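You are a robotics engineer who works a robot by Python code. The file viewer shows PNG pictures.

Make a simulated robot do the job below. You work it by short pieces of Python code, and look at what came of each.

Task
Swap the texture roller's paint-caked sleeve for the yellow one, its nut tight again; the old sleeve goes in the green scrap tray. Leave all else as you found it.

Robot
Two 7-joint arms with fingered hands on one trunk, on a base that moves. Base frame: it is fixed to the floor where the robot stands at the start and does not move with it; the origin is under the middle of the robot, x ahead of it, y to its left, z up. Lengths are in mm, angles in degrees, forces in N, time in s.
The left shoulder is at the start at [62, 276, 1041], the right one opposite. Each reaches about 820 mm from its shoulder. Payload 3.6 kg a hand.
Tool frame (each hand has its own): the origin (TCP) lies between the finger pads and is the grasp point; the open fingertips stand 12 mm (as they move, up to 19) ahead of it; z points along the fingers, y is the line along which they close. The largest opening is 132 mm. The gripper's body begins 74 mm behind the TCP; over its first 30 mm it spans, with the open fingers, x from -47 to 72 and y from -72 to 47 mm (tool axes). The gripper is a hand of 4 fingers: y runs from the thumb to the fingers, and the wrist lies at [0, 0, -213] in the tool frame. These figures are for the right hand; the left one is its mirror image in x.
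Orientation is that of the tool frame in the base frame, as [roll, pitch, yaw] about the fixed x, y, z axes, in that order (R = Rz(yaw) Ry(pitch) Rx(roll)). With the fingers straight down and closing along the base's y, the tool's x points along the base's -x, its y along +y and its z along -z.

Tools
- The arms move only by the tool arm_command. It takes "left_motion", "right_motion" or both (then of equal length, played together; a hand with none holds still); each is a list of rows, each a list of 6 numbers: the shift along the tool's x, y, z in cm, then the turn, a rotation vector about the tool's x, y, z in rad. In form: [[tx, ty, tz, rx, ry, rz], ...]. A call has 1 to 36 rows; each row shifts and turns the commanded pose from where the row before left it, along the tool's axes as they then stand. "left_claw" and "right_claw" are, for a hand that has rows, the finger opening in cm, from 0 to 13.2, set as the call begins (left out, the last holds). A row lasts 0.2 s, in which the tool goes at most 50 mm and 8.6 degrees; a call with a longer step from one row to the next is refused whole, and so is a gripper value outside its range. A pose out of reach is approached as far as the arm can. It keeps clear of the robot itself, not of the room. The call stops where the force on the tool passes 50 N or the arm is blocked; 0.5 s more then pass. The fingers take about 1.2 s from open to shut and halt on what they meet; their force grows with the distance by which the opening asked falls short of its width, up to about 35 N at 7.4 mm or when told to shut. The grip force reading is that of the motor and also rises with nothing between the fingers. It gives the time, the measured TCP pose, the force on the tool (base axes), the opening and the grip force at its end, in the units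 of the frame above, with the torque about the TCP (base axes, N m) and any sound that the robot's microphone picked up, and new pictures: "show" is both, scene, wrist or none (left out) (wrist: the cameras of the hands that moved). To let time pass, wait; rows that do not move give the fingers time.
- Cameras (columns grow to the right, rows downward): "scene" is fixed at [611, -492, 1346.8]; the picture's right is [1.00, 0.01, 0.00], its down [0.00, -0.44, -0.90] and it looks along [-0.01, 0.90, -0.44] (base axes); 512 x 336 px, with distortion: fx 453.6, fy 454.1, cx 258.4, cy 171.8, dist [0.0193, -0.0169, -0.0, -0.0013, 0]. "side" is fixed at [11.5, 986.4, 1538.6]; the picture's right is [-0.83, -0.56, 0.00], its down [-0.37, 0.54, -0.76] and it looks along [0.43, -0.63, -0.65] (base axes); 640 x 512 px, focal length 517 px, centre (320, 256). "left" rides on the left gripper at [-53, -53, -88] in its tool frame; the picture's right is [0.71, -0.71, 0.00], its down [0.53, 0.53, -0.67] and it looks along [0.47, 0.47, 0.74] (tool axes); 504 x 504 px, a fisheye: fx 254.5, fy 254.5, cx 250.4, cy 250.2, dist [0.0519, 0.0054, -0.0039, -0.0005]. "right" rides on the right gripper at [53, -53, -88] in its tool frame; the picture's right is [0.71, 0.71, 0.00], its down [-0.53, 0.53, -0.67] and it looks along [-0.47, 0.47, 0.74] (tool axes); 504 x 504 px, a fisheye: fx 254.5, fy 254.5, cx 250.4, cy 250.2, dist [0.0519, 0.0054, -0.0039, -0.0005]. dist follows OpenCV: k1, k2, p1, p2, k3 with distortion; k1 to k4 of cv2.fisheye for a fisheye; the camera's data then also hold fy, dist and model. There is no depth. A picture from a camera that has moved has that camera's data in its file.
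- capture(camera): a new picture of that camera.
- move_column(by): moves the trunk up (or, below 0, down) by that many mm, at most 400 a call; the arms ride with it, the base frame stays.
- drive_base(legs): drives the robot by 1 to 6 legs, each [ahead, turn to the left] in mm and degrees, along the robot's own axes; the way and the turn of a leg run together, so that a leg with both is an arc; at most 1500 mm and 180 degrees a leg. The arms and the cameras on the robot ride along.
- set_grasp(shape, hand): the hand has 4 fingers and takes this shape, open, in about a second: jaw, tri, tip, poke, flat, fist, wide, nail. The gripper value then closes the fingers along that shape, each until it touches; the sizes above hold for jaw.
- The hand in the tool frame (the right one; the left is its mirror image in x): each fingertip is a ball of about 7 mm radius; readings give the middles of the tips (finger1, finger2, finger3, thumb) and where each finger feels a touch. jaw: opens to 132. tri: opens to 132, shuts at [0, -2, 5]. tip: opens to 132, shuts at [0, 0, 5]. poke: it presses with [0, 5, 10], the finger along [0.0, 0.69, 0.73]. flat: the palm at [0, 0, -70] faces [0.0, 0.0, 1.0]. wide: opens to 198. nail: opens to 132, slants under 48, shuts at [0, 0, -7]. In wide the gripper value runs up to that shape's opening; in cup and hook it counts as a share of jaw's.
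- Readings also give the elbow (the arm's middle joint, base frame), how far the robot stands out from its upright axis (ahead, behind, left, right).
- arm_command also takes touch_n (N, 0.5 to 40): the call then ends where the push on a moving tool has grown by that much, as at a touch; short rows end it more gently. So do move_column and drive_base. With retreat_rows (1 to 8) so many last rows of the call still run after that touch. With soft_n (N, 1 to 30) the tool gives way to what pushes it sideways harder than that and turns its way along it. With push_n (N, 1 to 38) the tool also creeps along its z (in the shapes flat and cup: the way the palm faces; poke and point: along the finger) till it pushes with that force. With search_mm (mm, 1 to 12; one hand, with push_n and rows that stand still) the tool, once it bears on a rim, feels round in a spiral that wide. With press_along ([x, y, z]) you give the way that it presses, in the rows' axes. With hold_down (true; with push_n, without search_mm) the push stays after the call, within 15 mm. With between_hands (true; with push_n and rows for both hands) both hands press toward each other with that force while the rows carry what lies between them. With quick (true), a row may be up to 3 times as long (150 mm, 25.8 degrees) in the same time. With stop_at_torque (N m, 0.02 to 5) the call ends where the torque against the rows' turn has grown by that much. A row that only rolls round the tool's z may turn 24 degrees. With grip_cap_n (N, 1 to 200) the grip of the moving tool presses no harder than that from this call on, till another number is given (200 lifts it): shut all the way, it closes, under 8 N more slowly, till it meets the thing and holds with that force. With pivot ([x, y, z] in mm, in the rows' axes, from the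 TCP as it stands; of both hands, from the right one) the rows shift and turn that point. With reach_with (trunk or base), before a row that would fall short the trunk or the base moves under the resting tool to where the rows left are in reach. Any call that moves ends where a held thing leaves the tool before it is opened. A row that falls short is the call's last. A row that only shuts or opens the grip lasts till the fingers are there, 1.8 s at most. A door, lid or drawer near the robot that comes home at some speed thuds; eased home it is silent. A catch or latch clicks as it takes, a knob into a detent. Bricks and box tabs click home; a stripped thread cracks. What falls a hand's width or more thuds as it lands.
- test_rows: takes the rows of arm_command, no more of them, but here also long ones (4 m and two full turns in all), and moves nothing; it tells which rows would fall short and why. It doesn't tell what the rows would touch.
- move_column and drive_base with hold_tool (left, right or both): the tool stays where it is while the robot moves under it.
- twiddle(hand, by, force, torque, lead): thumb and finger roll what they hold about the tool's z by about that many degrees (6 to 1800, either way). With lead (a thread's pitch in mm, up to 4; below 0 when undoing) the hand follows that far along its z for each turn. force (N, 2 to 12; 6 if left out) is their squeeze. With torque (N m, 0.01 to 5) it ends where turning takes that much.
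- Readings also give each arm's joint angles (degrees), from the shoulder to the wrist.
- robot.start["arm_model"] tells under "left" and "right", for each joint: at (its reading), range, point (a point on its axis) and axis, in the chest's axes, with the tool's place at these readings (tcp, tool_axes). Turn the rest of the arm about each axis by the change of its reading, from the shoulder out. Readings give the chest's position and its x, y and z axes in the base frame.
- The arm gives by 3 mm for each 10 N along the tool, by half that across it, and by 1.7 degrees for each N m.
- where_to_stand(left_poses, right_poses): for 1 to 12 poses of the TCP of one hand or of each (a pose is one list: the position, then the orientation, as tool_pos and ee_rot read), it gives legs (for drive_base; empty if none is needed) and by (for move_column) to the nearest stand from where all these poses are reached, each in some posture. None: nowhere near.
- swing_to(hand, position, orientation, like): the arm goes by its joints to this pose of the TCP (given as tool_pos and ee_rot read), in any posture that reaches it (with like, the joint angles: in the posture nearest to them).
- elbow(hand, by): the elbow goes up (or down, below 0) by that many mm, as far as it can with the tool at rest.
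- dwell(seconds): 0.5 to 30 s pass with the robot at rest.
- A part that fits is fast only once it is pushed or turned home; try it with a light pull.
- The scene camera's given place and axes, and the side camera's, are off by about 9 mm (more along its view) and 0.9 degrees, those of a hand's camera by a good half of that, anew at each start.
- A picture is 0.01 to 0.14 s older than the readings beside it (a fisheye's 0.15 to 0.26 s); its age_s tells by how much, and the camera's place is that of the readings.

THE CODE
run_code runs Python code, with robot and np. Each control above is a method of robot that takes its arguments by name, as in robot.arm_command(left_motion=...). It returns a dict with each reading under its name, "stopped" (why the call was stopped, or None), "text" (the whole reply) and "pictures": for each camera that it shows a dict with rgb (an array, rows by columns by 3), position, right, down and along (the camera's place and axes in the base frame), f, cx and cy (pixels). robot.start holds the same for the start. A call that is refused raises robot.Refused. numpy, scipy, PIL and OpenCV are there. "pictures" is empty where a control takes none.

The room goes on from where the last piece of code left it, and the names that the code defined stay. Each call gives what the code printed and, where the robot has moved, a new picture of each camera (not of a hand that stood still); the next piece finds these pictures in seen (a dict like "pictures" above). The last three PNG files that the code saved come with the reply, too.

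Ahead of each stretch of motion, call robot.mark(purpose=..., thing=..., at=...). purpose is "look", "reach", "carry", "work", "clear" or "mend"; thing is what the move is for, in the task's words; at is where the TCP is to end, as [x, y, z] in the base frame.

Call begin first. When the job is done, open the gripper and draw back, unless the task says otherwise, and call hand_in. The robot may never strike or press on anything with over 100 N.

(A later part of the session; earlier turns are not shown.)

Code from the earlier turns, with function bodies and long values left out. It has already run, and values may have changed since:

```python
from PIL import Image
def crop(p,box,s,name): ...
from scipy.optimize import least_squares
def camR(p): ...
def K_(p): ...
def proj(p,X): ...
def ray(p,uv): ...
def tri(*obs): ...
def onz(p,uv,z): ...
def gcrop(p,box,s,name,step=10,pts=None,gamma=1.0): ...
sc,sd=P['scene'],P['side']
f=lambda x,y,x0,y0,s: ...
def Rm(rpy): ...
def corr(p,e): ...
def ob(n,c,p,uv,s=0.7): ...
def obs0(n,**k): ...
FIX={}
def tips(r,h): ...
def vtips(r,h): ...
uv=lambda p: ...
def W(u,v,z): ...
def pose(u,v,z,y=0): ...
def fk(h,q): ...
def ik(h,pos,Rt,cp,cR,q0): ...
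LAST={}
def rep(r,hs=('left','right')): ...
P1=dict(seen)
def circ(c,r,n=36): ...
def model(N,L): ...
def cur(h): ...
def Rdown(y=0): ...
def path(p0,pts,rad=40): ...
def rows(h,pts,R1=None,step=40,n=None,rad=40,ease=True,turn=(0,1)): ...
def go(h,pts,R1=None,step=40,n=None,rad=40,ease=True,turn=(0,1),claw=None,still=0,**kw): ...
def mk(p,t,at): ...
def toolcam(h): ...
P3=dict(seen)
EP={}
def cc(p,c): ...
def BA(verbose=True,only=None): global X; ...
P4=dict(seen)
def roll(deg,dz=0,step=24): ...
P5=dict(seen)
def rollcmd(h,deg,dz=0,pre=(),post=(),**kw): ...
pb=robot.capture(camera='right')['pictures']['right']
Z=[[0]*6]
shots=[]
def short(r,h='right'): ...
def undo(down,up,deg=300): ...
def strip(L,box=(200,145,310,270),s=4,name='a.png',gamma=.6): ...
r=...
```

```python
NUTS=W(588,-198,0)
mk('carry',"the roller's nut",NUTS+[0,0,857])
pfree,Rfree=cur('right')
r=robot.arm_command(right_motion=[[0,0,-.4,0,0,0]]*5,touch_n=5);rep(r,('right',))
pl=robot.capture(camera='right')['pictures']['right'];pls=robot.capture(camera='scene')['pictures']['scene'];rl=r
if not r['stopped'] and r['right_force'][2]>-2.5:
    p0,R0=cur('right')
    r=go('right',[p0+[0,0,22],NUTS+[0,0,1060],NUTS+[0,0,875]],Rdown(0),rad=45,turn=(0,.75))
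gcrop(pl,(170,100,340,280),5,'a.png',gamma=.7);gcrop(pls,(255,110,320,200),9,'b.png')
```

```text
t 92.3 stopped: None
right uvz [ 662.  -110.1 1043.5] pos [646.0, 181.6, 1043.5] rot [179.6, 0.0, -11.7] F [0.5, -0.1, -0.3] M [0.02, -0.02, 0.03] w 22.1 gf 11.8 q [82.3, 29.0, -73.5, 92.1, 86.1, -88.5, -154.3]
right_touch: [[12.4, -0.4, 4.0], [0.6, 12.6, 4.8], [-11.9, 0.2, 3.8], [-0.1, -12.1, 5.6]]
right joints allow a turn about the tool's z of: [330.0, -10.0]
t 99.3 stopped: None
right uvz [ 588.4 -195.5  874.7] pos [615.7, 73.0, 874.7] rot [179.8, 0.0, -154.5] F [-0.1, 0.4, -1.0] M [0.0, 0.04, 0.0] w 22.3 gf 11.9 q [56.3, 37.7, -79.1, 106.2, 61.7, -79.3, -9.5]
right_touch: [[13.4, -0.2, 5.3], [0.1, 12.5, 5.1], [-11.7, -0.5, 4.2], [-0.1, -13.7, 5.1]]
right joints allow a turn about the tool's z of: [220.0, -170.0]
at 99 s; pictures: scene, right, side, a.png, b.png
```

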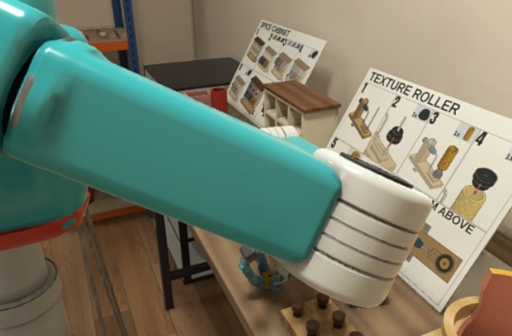

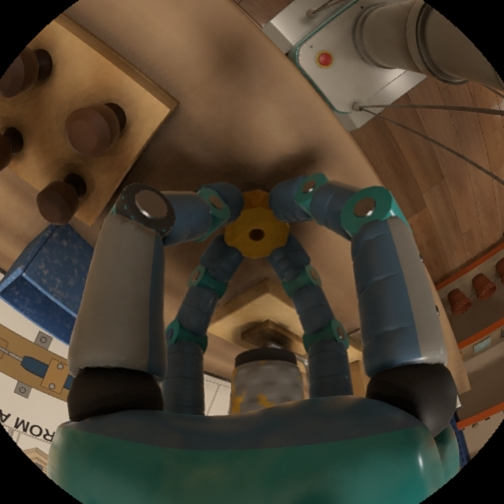

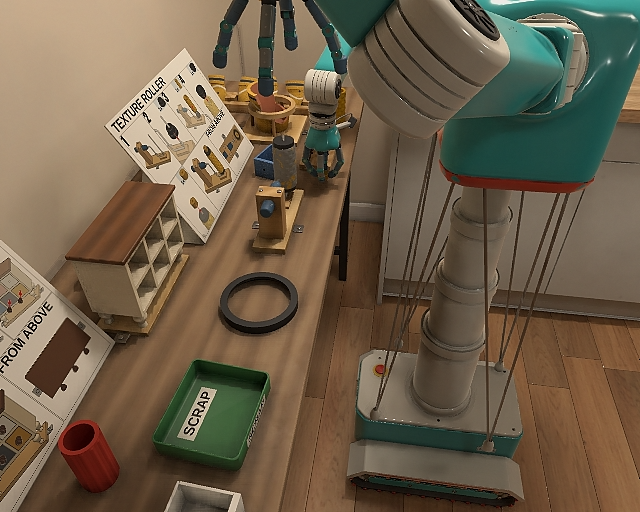

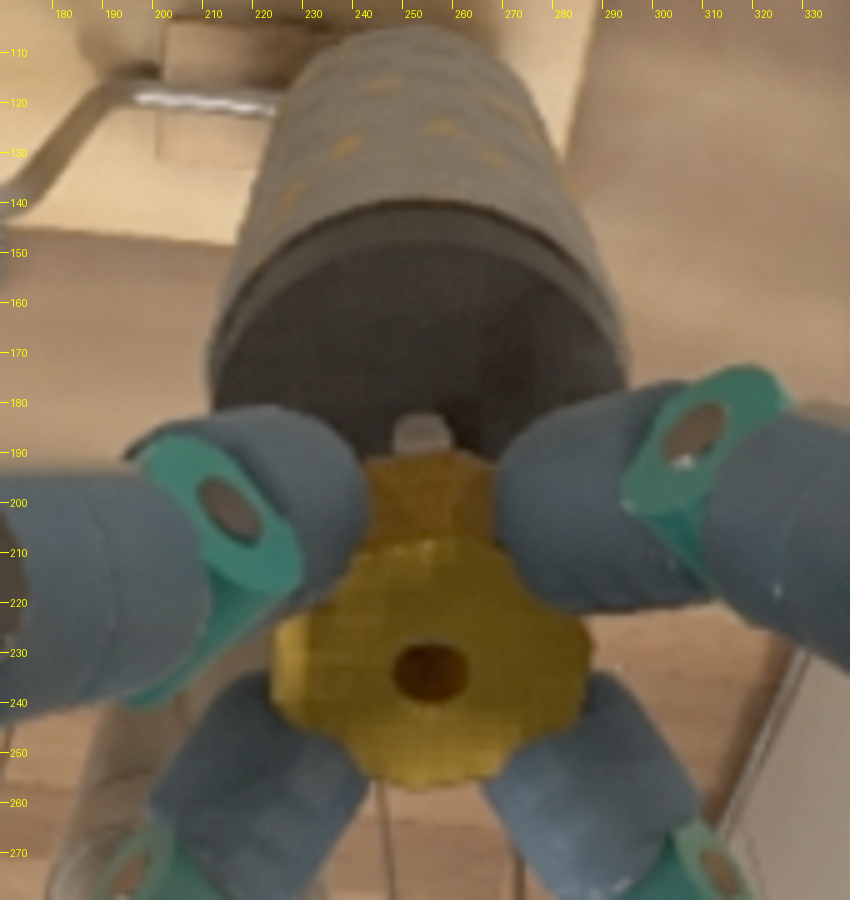

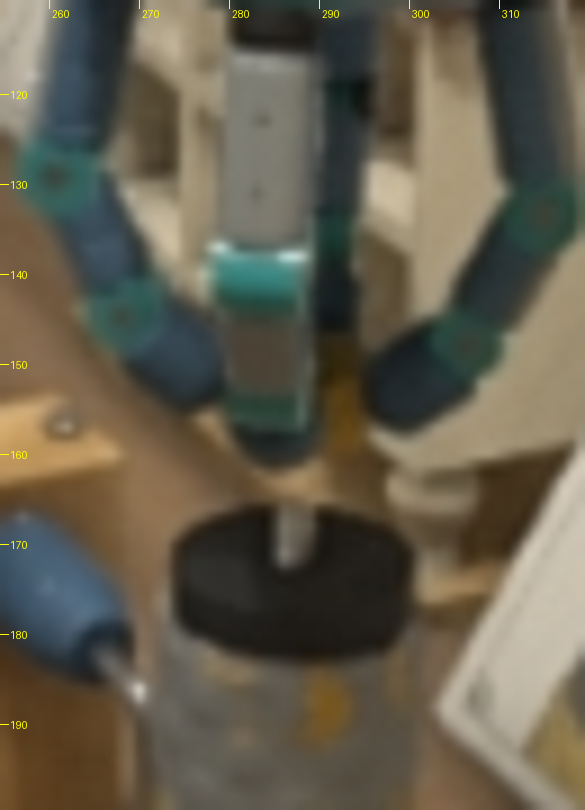

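```python
print(uv(np.array(LAST['right_elbow'])))
r=robot.arm_command(right_motion=[[0,0,.5,0,0,0]]*2+[[0,0,.2,0,0,0]]*8,touch_n=2.5);rep(r,('right',))
if r['stopped']:
    NUTP,NUTR=cur('right')
    mk('clear',"the roller's nut",NUTP+[0,0,60])
    r=robot.arm_command(right_motion=Z,right_claw=4.4);rep(r,('right',))
pn=robot.capture(camera='right')['pictures']['right']
gcrop(pn,(170,140,340,300),5,'a.png',gamma=.7)
```

```text
[ 518.8 -468.4 1154.9]
t 101.7 stopped: stopped in row 9 (right hand): the force on the tool changed by as much as was asked; the commanded pose now lies on the row's line, as far along as the tool got
right uvz [ 587.9 -196.9  854.9] pos [615.9, 71.5, 854.9] rot [179.7, 0.0, -154.5] F [0.2, 0.4, 0.2] M [-0.01, -0.02, 0.02] w 22.5 gf 11.7 q [54.7, 36.5, -80.2, 103.5, 59.8, -77.4, -10.4]
right_touch: [[12.6, -0.1, 4.4], [0.2, 13.1, 4.7], [-12.8, 0.0, 4.5], [1.0, -13.1, 4.7]]
right joints allow a turn about the tool's z of: [240.0, -180.0]
stopped in row 9 (right hand): the force on the tool changed by as much as was asked; the commanded pose now lies on the row's line, as far along as the tool got
t 103.0 stopped: None
right uvz [ 588.7 -196.7  852.6] pos [616.5, 72.0, 852.6] rot [179.8, 0.0, -154.5] F [-0.7, 0.1, -0.7] M [0.02, 0.0, -0.06] w 44.0 gf 0.0 q [54.6, 36.5, -80.2, 103.4, 59.8, -77.3, -10.5]
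right joints allow a turn about the tool's z of: [240.0, -180.0]
at 103 s; pictures: scene, right, side, a.png
```

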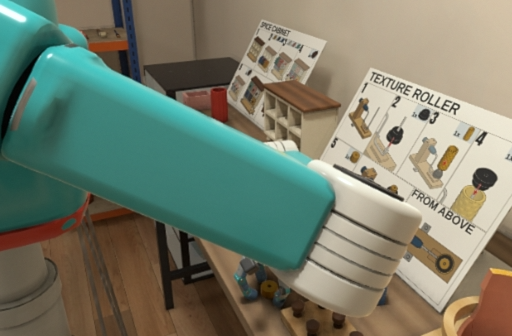

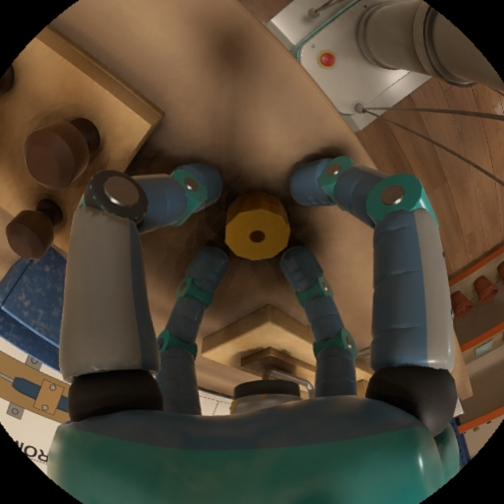

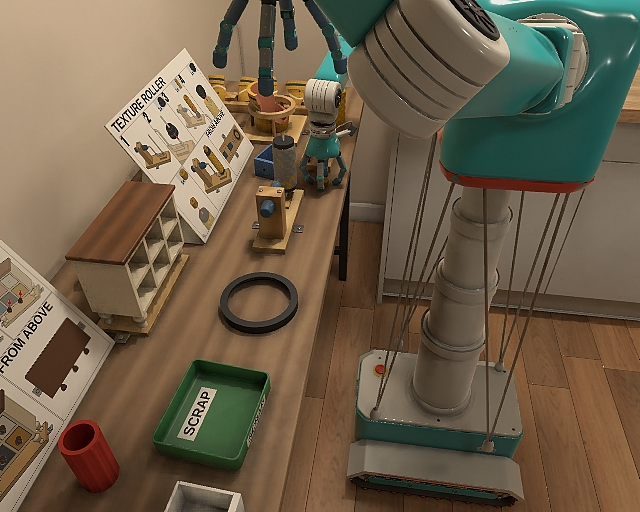

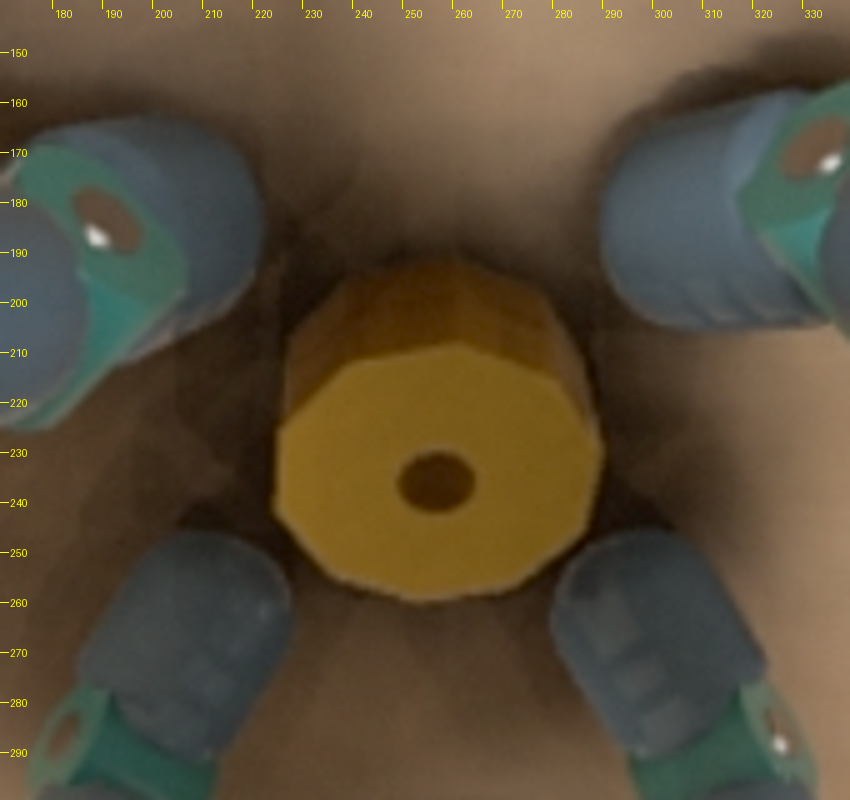

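```python
NUTP=np.array([616.2,71.8,853.7])
print('wire bend',[ (uv(a),b) for a,b in [tri((cc(P3['right'],'right'),(313,222)),(cc(P5['right'],'right'),(195,88)),(cc(P4['right'],'right'),(146,147)))]])
print('vase ring',[(uv(a),b) for a,b in [tri((cc(sd,'side'),(271,106)),(cc(P1['right'],'right'),(58,40)))]])
def both(lp,lR,rp,rR,lclaw=None,rclaw=None,lkw={},rkw={},step=40,**kw):
    n=max(len(rows('left',lp,lR,step,**lkw)),len(rows('right',rp,rR,step,**rkw)))
    kw['left_motion']=rows('left',lp,lR,n=n,**lkw);kw['right_motion']=rows('right',rp,rR,n=n,**rkw)
    if lclaw is not None: kw['left_claw']=lclaw/10
    if rclaw is not None: kw['right_claw']=rclaw/10
    t=robot.test_rows(left_motion=kw['left_motion'],right_motion=kw['right_motion'])['text'];print(n,t[:300])
    if not t.startswith('every row'): return None
    r=robot.arm_command(**kw);rep(r);print('elbows',uv(np.array(r['left_elbow'])),uv(np.array(r['right_elbow'])));return r
AX=np.array([646.6,183.3,0]);up=lambda z:np.array([0,0,z],float)
mk('reach',"the roller's top cap (left hand); the right hand goes on to the yellow sleeve",AX+up(1065))
r=both([AX+up(1065)+W(-20,70,70),AX+up(1065)],Rdown(90),[NUTP+up(165),W(600,-535,1010)],Rdown(-20),lclaw=70,rkw=dict(rad=80,turn=(.3,1)))
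```

```text
wire bend [(array([665. , -47.2, 944.4]), [2.2, 1.4, 1.1])]
vase ring [(array([ 776.5, -469.5,  911.3]), [0.0, 0.0])]
16 every row is in reach
left fingertips at the last pose, as now bent (base frame): [[615.0, 250.0, 1062.0], [580.0, 152.0, 1062.0], [677.0, 117.0, 1062.0], [712.0, 215.0, 1062.0]]
right fingertips at the last pose, as now bent (base frame): [[740.0, -232.0, 1006.0], [766.0, -202.0, 1006.0], [797.0, -
t 107.3 stopped: None
left uvz [ 662.3 -107.8 1067. ] pos [645.3, 183.8, 1067.0] rot [180.0, 0.2, -64.8] F [-0.6, -0.1, 0.5] M [-0.02, 0.03, 0.03] w 69.9 gf 0.1 q [96.3, 15.3, -83.1, 75.6, -82.2, 81.2, 78.2]
right uvz [ 598.7 -532.6 1009.8] pos [768.3, -227.8, 1009.8] rot [180.0, 0.1, -175.0] F [-0.1, -0.3, 0.0] M [0.01, -0.02, 0.02] w 44.5 gf 0.1 q [48.2, 93.3, -62.9, 110.7, 91.2, -71.2, -40.0]
left joints allow a turn about the tool's z of: [250.0, -90.0]
right joints allow a turn about the tool's z of: [210.0, -130.0]
elbows [ 574.5  167.3 1321.2] [ 347.8 -644.3 1315.3]
at 107 s; pictures: scene, right, left, side
```

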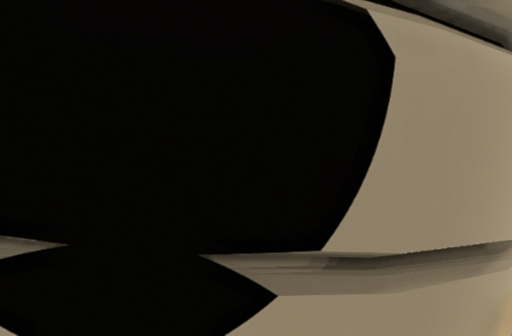

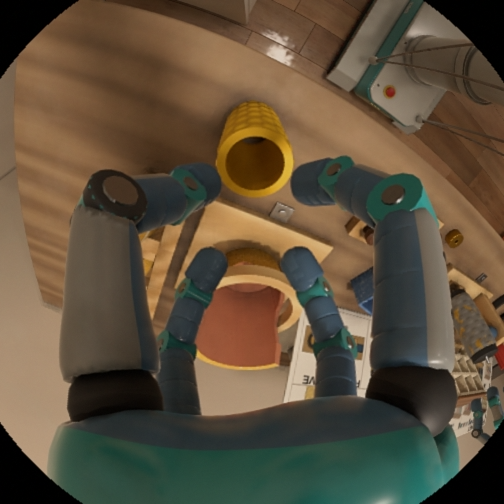

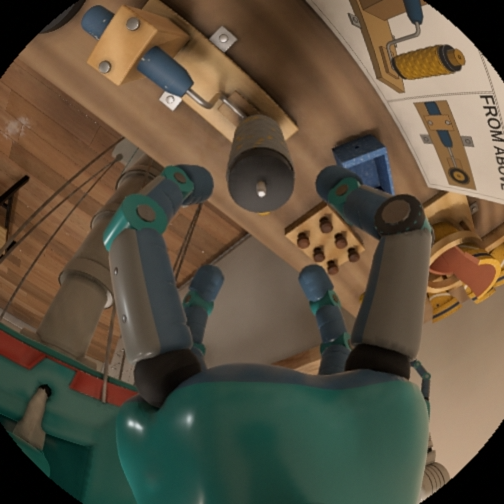

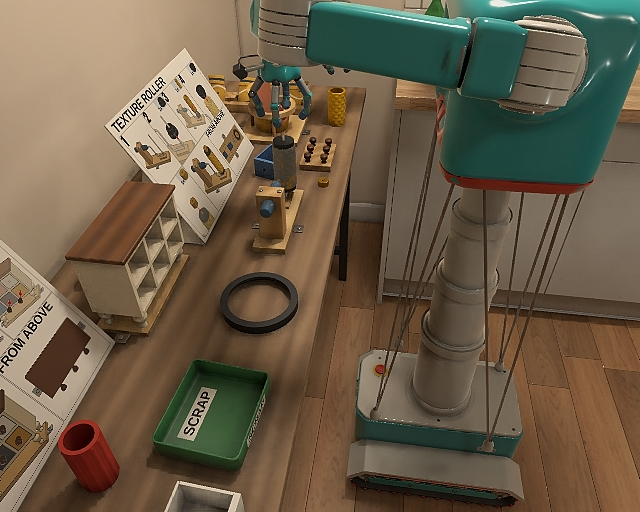

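```python
P6=dict(seen);r6=r
pl6=P6['left'];plc=cc(pl6,'left');prc=cc(P6['right'],'right')
print(proj(plc,sc['position']))
gcrop(pl6,(80,0,340,300),3.6,'a.png',pts=np.r_[proj(plc,[X[n] for n in ['br','br2','c1','c4','c3','s1','s2','p1','p2','k1','k2','k3','k4','kb']]),proj(plc,tips(r,'left')),proj(plc,circ(AX+up(1003),22.5))])
Y=X['yel']
gcrop(P6['right'],(195,90,315,210),8,'b.png',pts=proj(prc,np.r_[circ(Y,24),circ(Y,18),circ(Y-up(100),24)]))
gcrop(pl6,(165,140,365,310),5,'c.png',gamma=.7,pts=np.r_[proj(plc,tips(r,'left')),proj(plc,vtips(r,'left'))])
```

```text
[[336.24564589 536.72736035]]
at 107 s; pictures: a.png, b.png, c.png
```

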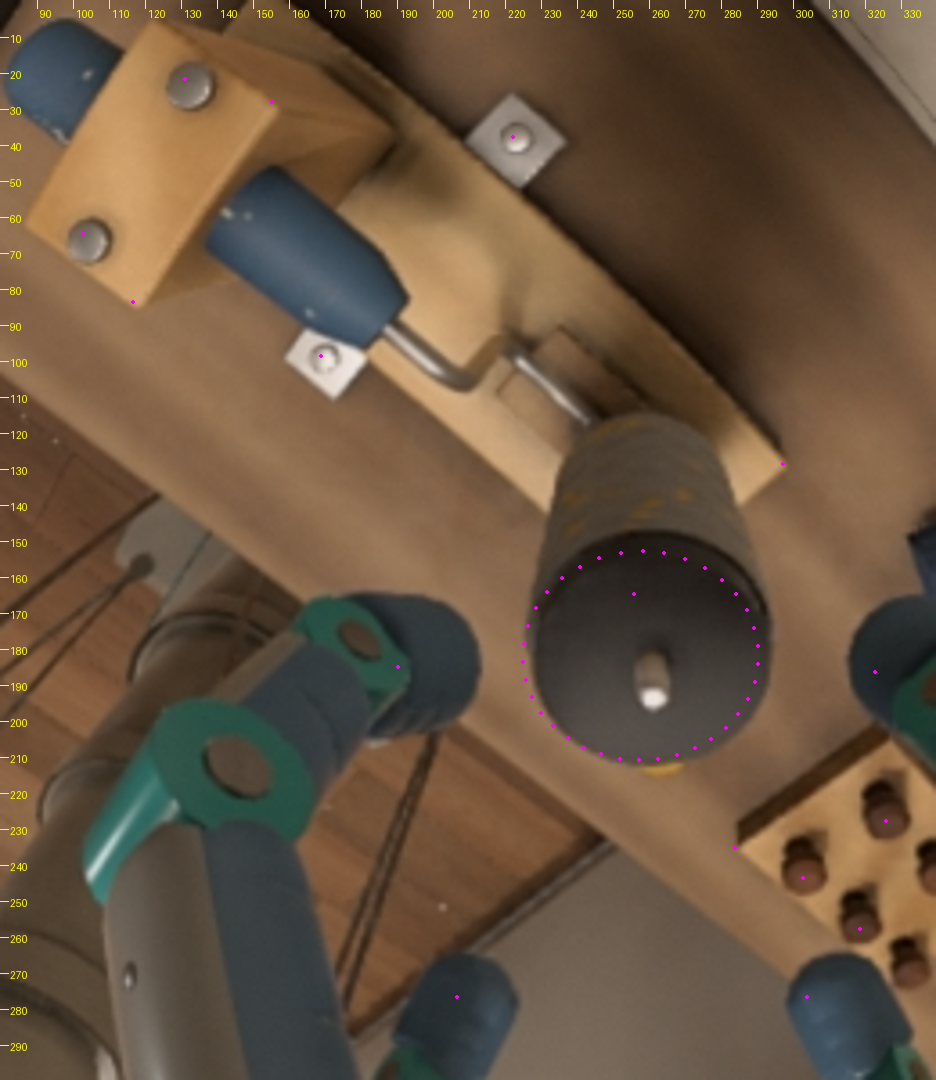

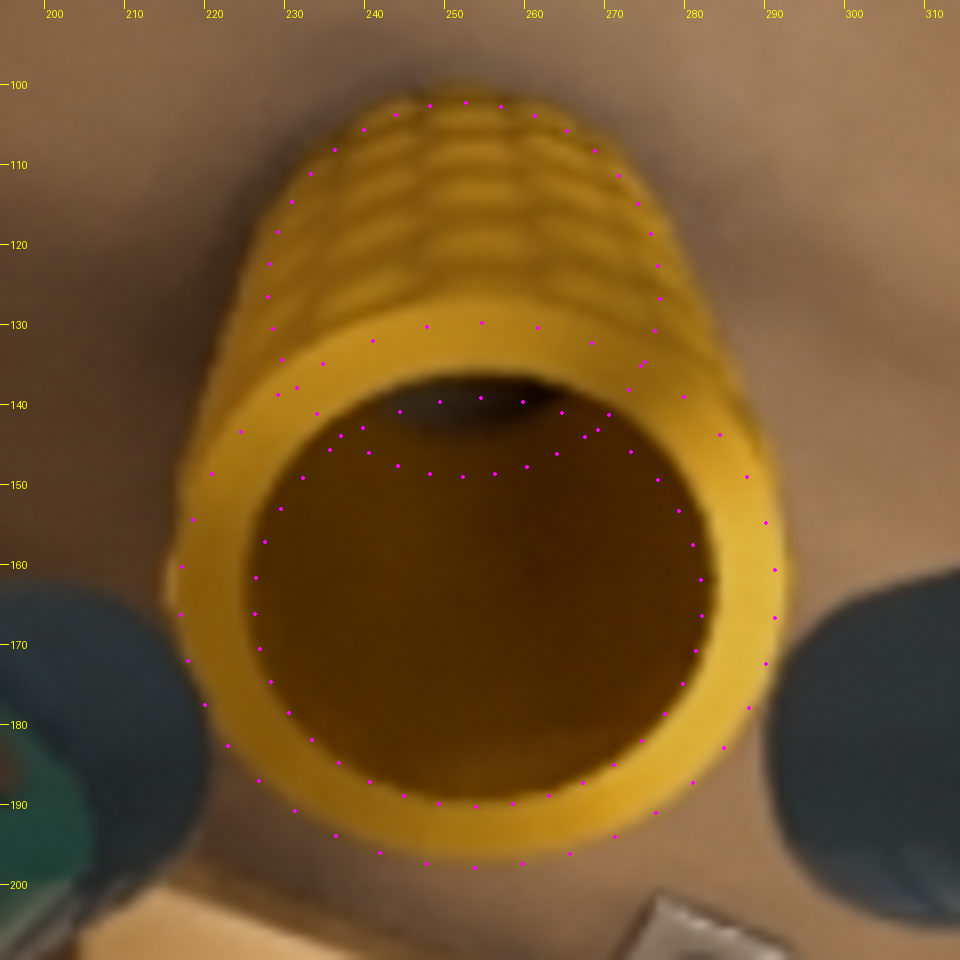

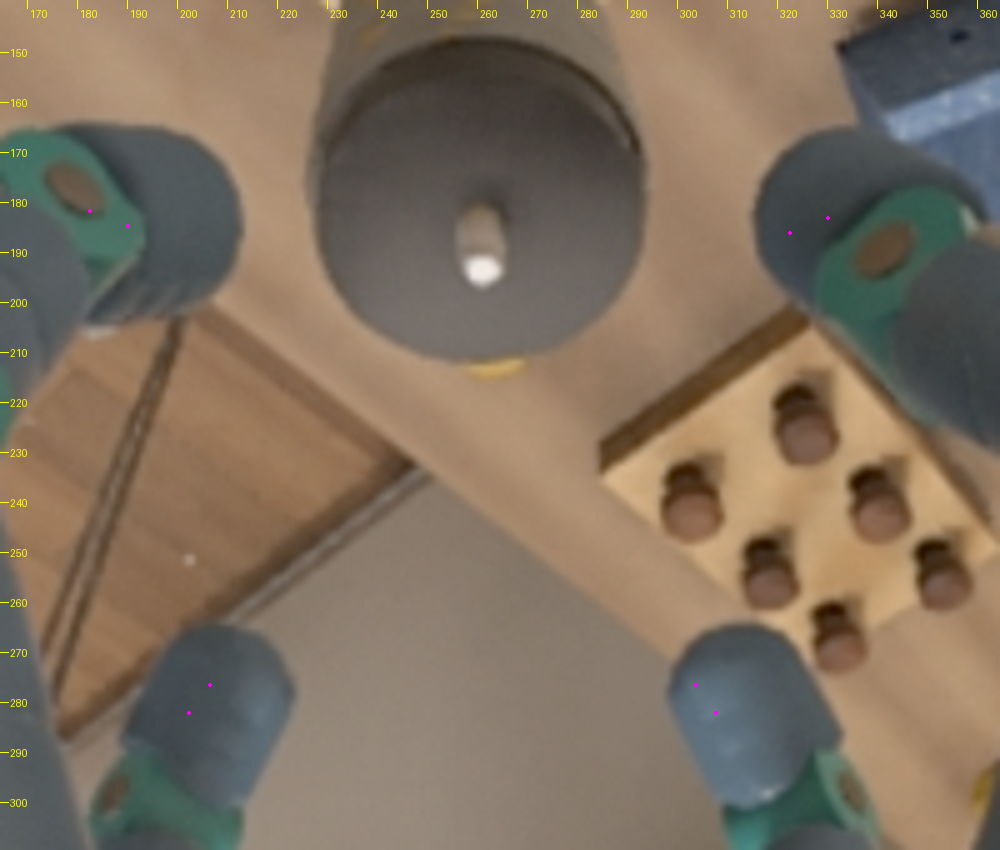

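```python
for n,q in dict(br=(169.8,99),br2=(222.8,37.7),c4=(298.3,128.4),s1=(104.3,66.3),s2=(132.4,23.4),p1=(157.2,29.3),p2=(117.3,84.8),k1=(303,243),k2=(325.9,227.3),k3=(318.8,256.9),k4=(340.8,243.3),kb=(284.3,234.8)).items(): ob(n,'left',pl6,q,0.6)
mt=(vtips(r6,'left')+tips(r6,'left'))/2
pj=proj(plc,mt);print(pj)
for i in range(4):
    c=min([(194,184.5),(334,184),(209,279.5),(312.5,279.5)],key=lambda c:np.linalg.norm(pj[i]-c))
    FIX['t6%d'%i]=mt[i];ob('t6%d'%i,'left',pl6,c,2)
ob('axle','left',pl6,(260.9,193.6),.6);ob('axle','scene',sc,(287.3,165.3),1.5);ob('axle','side',sd,(282.7,134.6),1.5)
BA(only=['nut','axle','t60','t61','t62','t63']);print(EP[id(pl6)].round(1))
def fitcirc(p,uvs,z=None,r=None,c0=None):
    D=np.array([ray(p,q) for q in uvs])
    def res(x):
        zz=z if z is not None else x[3];rr=r if r is not None else x[2]
        Q=p['position']+D*((zz-p['position'][2])/D[:,2])[:,None]
        return np.r_[np.linalg.norm(Q[:,:2]-x[:2],axis=1)-rr,1e-4*(x[2]-20),1e-5*(x[3]-c0[2])]
    s=least_squares(res,[c0[0],c0[1],20,c0[2]]);return s.x.round(2),res(s.x)[:-2].round(2)
g=lambda L,x0,y0,s:[(x0+x/s-.5,y0+y/s-.5) for x,y in L]
prc=cc(P6['right'],'right')
print('yel inner',fitcirc(prc,g([(482,372),(246,590),(718,585),(482,801),(315,430),(650,428),(320,745),(645,742)],195,90,8),z=940,c0=Y))
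print('yel outer',fitcirc(prc,g([(167,590),(793,580),(482,857),(482,297),(260,785),(705,778)],195,90,8),z=940,c0=Y))
plc=cc(pl6,'left')
print('cap',fitcirc(plc,g([(315,205),(643,205),(480,365),(480,72),(365,325),(595,325),(365,112),(595,112)],165,140,5),r=22.5,c0=AX+up(1003)))
print('cap',fitcirc(plc,g([(315,205),(643,205),(480,365),(480,72),(365,325),(595,325),(365,112),(595,112)],165,140,5),z=1003,c0=AX+up(1003)))
```

```text
[[186.39682916 183.18740931]
 [204.33044994 279.29720104]
 [305.75163894 279.30561385]
 [326.24214868 184.55358588]]
scene [-4.17  2.61  2.47 -0.78 -0.15 -0.06]
side [-3.17 -1.32  7.53  0.2   0.29  0.8 ]
right [-2.63  4.41  7.67 -0.22  0.39  0.02]
left [ -5.71   0.64 -11.2   -0.44  -0.21   0.15]
axle [ 646.   182.4 1014.5] [ 662.3 -109.3 1014.5] [('le', 0.1), ('sc', 0.6), ('si', 0.5)]
nut [ 646.7  183.4 1017.7] [ 663.4 -108.7 1017.7] [('sc', 0.3), ('si', 0.2), ('ri', 0.4), ('ri', 0.5), ('ri', 0.3), ('ri', 0.4), ('ri', 0.1)]
t60 [('le', array([-1.2,  0.5]))]
t61 [('le', array([0.3, 0.5]))]
t62 [('le', array([-2.6, -0.3]))]
t63 [('le', array([-2.7,  2.1]))]
[-0.4 -0.1  0.  -0.   0.   0.1]
yel inner (array([ 767.96, -228.53,   19.16,  941.49]), array([-0.3 , -0.04, -0.05, -0.09,  0.17,  0.21,  0.05,  0.04]))
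yel outer (array([ 768.13, -228.56,   25.22,  941.49]), array([ 0.2 ,  0.18, -0.63, -0.29,  0.26,  0.28]))
cap (array([ 646.66,  184.48,   20.  , 1006.54]), array([-0.06, -0.25, -0.03, -0.02, -0.15,  0.3 ,  0.2 , -0.01]))
cap (array([ 646.16,  182.68,   23.01, 1003.  ]), array([-0.06, -0.26, -0.03, -0.02, -0.15,  0.31,  0.21, -0.01]))
at 107 s; pictures: none, as the robot has not moved
```

```python
YEL=np.array([768.1,-228.5,0])
mk('reach',"the roller's top cap",[646.4,183.1,1005])
r=go('left',[[646.4,183.1,1005]],Rdown(90),step=22,claw=60);print(r['left_fingertips'])
p7=robot.capture(camera='left')['pictures']['left'];plc=cc(p7,'left');r7=r
gcrop(p7,(165,140,365,310),5,'a.png',gamma=.7,pts=np.r_[proj(plc,tips(r,'left')),proj(plc,circ(AX+up(1003.5),23)),proj(plc,circ(AX+up(993.5),25))])
gcrop(robot.capture(camera='side')['pictures']['side'],(255,105,315,175),12,'b.png',pts=proj(cc(sd,'side'),tips(r,'left')))
```

```text
t 108.5 stopped: None
left uvz [ 663.1 -109.5 1003.7] pos [646.8, 182.6, 1003.7] rot [-179.9, -0.1, -64.8] F [-0.1, -0.2, 0.4] M [0.0, 0.01, 0.02] w 60.4 gf 0.1 q [91.1, 12.4, -87.1, 73.6, -86.6, 75.9, 78.1]
left joints allow a turn about the tool's z of: [250.0, -90.0]
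[[-35.9, -1.2, 5.3], [0.2, 35.4, 6.0], [36.4, -0.2, 5.1], [-0.5, -37.6, 4.8]]
at 108 s; pictures: scene, left, side, a.png, b.png
```

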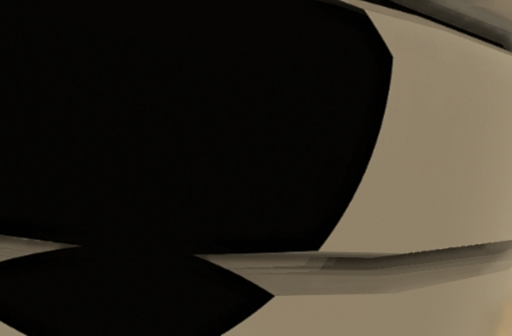

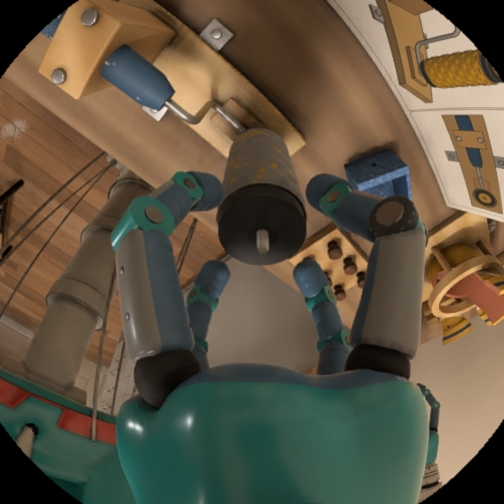

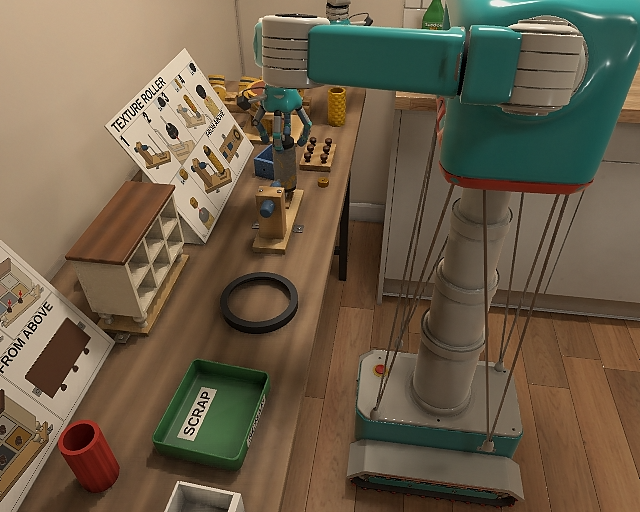

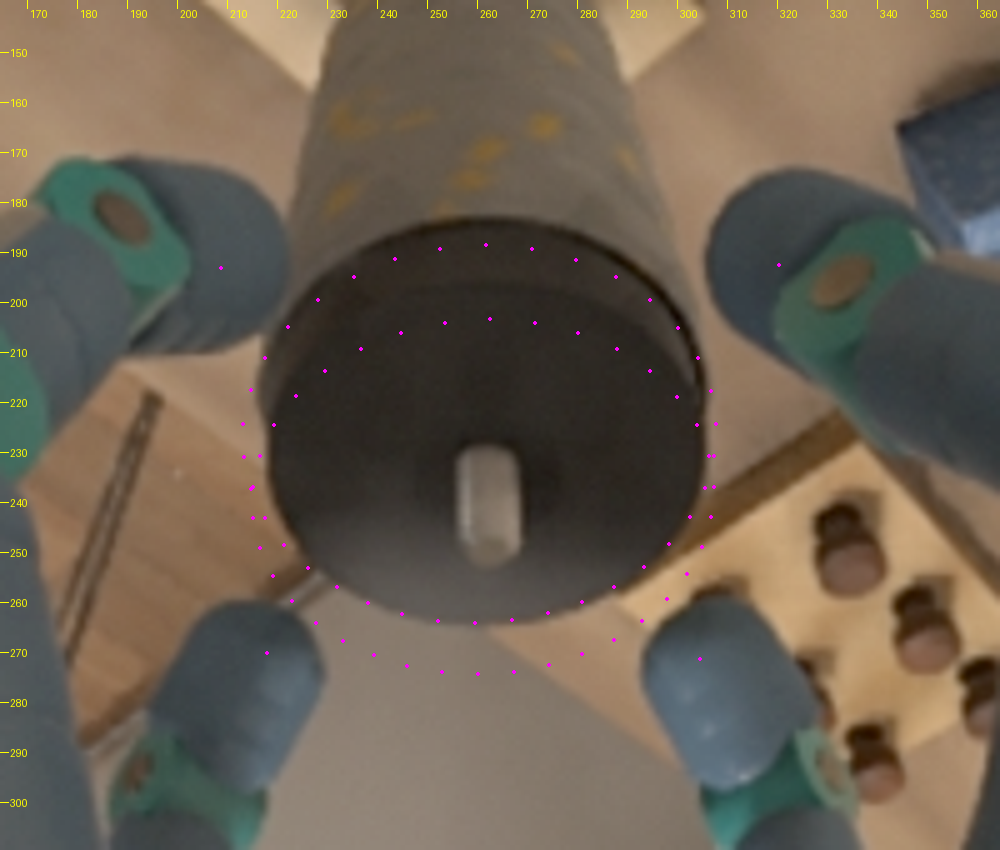

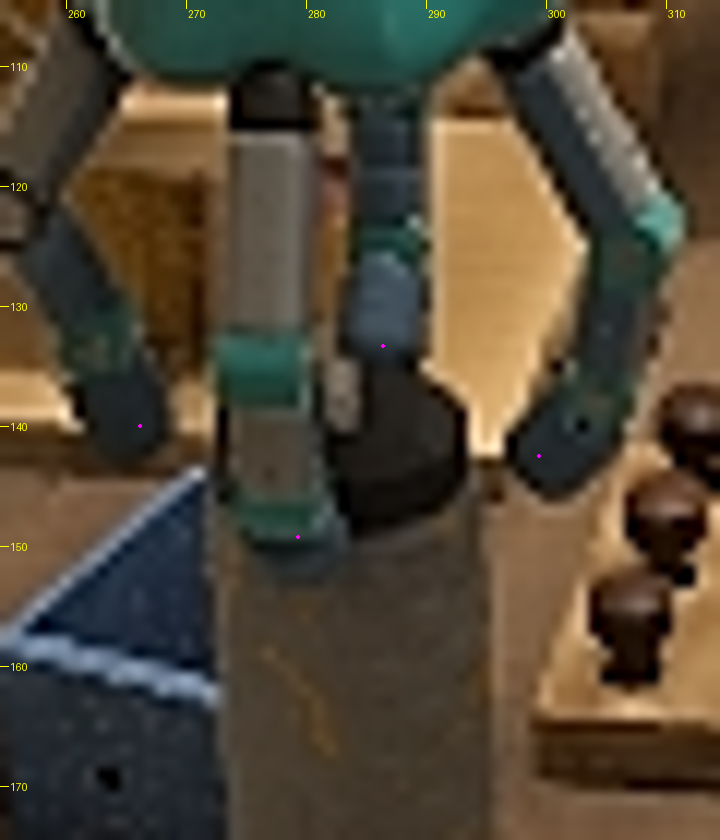

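```python
print(p7['position'],Rm(r7['left_ee_rot']).T@(p7['position']-r7['left_tool_pos']),Rm(r6['left_ee_rot']).T@(pl6['position']-r6['left_tool_pos']))
gcrop(p7,(30,0,320,170),3.4,'a.png',pts=proj(plc,[X[n] for n in ['br','br2','c1','c4','c3','s1','s2','p1','p2']]))
pts=g([(268,430),(706,420),(487,625),(487,283),(335,555),(635,560),(335,335),(640,330)],165,140,5)
print(fitcirc(plc,pts,r=23,c0=AX+up(1003)),fitcirc(plc,pts,z=1000,c0=AX+up(1003)),fitcirc(plc,pts,r=22.5,c0=AX+up(1003)))
# right-camera views of the same cap
pts5=g([(171,360),(652,360),(415,158),(250,215),(585,220)],170,140,5)
print(fitcirc(cc(P5['right'],'right'),pts5,z=1003,c0=AX+up(1003)),fitcirc(cc(P5['right'],'right'),pts5,z=1000,c0=AX+up(1003)))
```

```text
[ 672.6  254.  1090.6] [-53.46779512 -53.89692965 -86.89951587] [-52.76201098 -54.08583965 -85.11634477]
(array([646.75, 180.57,  20.  , 992.14]), array([ 0.95,  0.64,  1.27, -0.36, -1.52, -0.95,  0.  , -0.31])) (array([ 648.43,  186.58,   21.28, 1003.  ]), array([ 0.91,  0.63,  1.22, -0.3 , -1.38, -0.84,  0.03, -0.26])) (array([647.25, 182.35,  20.  , 994.47]), array([ 0.93,  0.63,  1.25, -0.35, -1.49, -0.93,  0.  , -0.31]))
(array([ 646.76,  183.33,   22.66, 1003.  ]), array([ 0.07, -0.02,  0.13, -0.16, -0.02])) (array([ 646.49,  181.28,   23.35, 1003.  ]), array([ 0.07, -0.02,  0.14, -0.16, -0.02]))
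at 108 s; pictures: a.png
```

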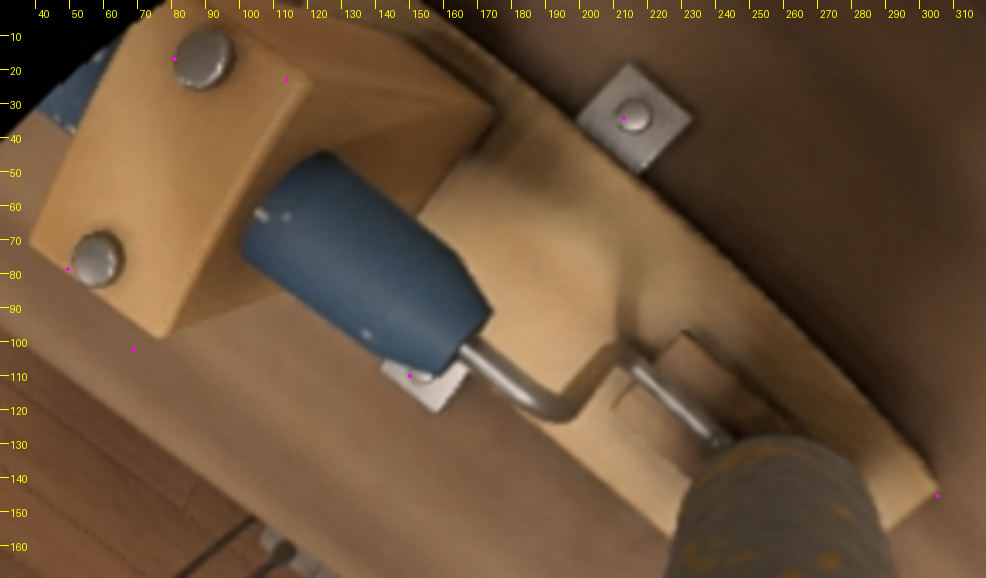

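```python
print(p7['age_s'],seen['left']['age_s'])
r=robot.dwell(seconds=0.5);rep(r,('left',))
p8=robot.capture(camera='left')['pictures']['left'];plc=cc(p8,'left');r8=r;print(p8['age_s'],p8['position'])
gcrop(p8,(30,0,320,170),3.4,'b.png',pts=proj(plc,[X[n] for n in ['br','br2','c1','c4','c3','s1','s2','p1','p2']]))
gcrop(p8,(165,140,365,310),5,'a.png',gamma=.7,pts=np.r_[proj(plc,tips(r,'left')),proj(plc,circ(AX+up(1003.5),23)),proj(plc,circ(AX+up(993.5),25))])
```

```text
0.215 0.215
t 109.0 stopped: None
left uvz [ 663.3 -109.4 1004.2] pos [646.9, 182.8, 1004.2] rot [-179.8, -0.1, -64.8] F [-0.3, -0.6, 0.0] M [0.0, -0.02, 0.0] w 60.4 gf 0.1 q [91.1, 12.5, -87.1, 73.7, -86.7, 75.9, 78.2]
0.227 [ 672.6  254.1 1091.1]
at 109 s; pictures: scene, side, b.png, a.png
```

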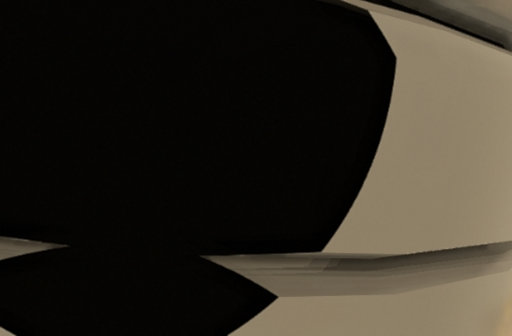

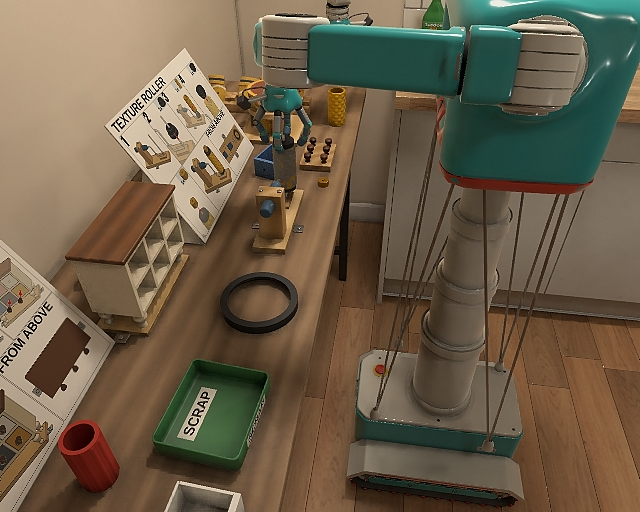

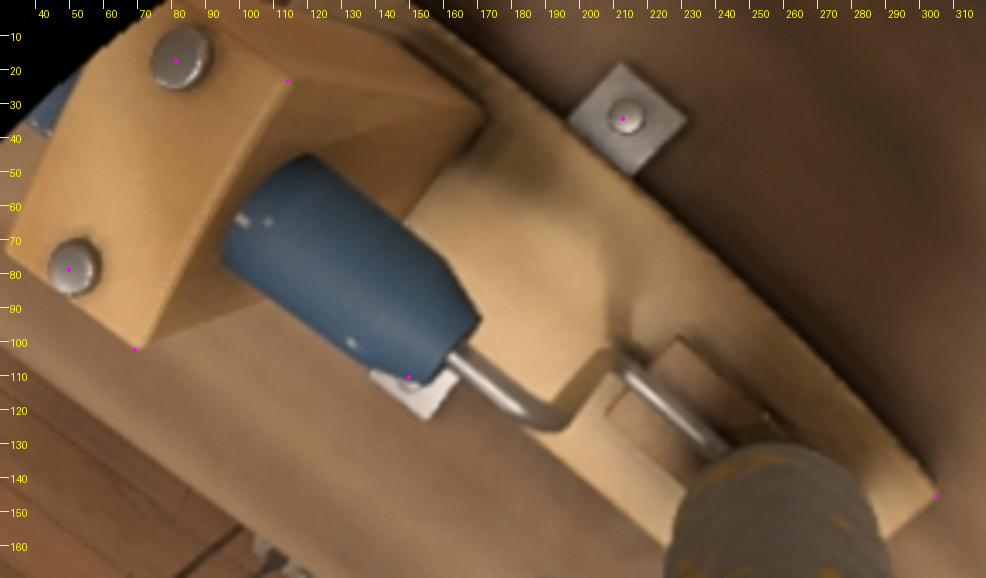

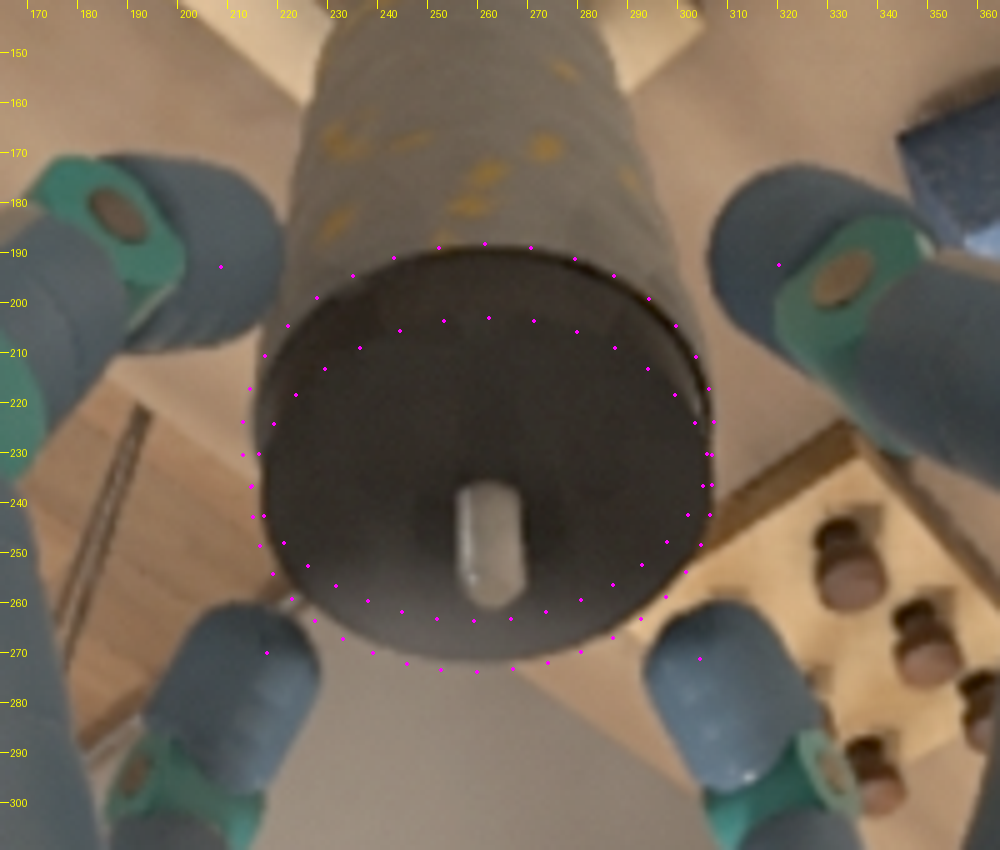

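```python
mk('carry',"the roller's top cap",W(583,118,868))
r=robot.arm_command(left_motion=[[0,0,-.06,0,0,0]],left_claw=5.2)
r=robot.arm_command(left_motion=Z,left_claw=0,grip_cap_n=14);rep(r,('left',));print(r['left_fingertips'])
CAP0,CAPR=cur('left')
pc0=robot.capture(camera='left')['pictures']['left']
r=robot.arm_command(left_motion=[[0,0,-.3,0,0,0]]*4+Z*2,touch_n=12);rep(r,('left',))
pc1=robot.capture(camera='left')['pictures']['left']
strip([pc0,pc1],(190,120,335,290),4.5,gamma=.7)
gcrop(robot.capture(camera='side')['pictures']['side'],(255,105,315,205),9,'b.png')
```

```text
t 111.1 stopped: None
left uvz [ 663.7 -109.1 1004.9] pos [647.2, 183.2, 1004.9] rot [-179.8, -0.1, -64.8] F [-0.3, 0.3, 0.6] M [0.01, -0.02, 0.0] w 42.4 gf 14.2 q [91.1, 12.5, -87.1, 73.7, -86.7, 75.9, 78.2]
left_touch: [[-23.8, -0.4, 5.2], [-1.3, 24.3, 3.9], [23.7, 1.0, 5.0], [0.9, -21.5, 4.2]]
left joints allow a turn about the tool's z of: [250.0, -90.0]
[[-26.9, 0.0, 5.2], [0.5, 27.6, 4.2], [27.2, 0.2, 5.0], [-0.2, -25.9, 5.2]]
t 112.5 stopped: None
left uvz [ 663.7 -109.3 1017.5] pos [647.3, 183.0, 1017.5] rot [-179.8, -0.1, -64.8] F [-0.3, 1.1, -1.0] M [0.0, 0.01, -0.01] w 42.4 gf 13.9 q [92.2, 13.0, -86.3, 74.1, -85.8, 77.0, 78.2]
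left_touch: [[-22.8, -1.2, 4.8], [-0.9, 23.8, 4.5], [23.0, 0.7, 5.0], [1.7, -22.7, 5.2]]
left joints allow a turn about the tool's z of: [250.0, -90.0]
at 113 s; pictures: scene, left, side, a.png, b.png
```

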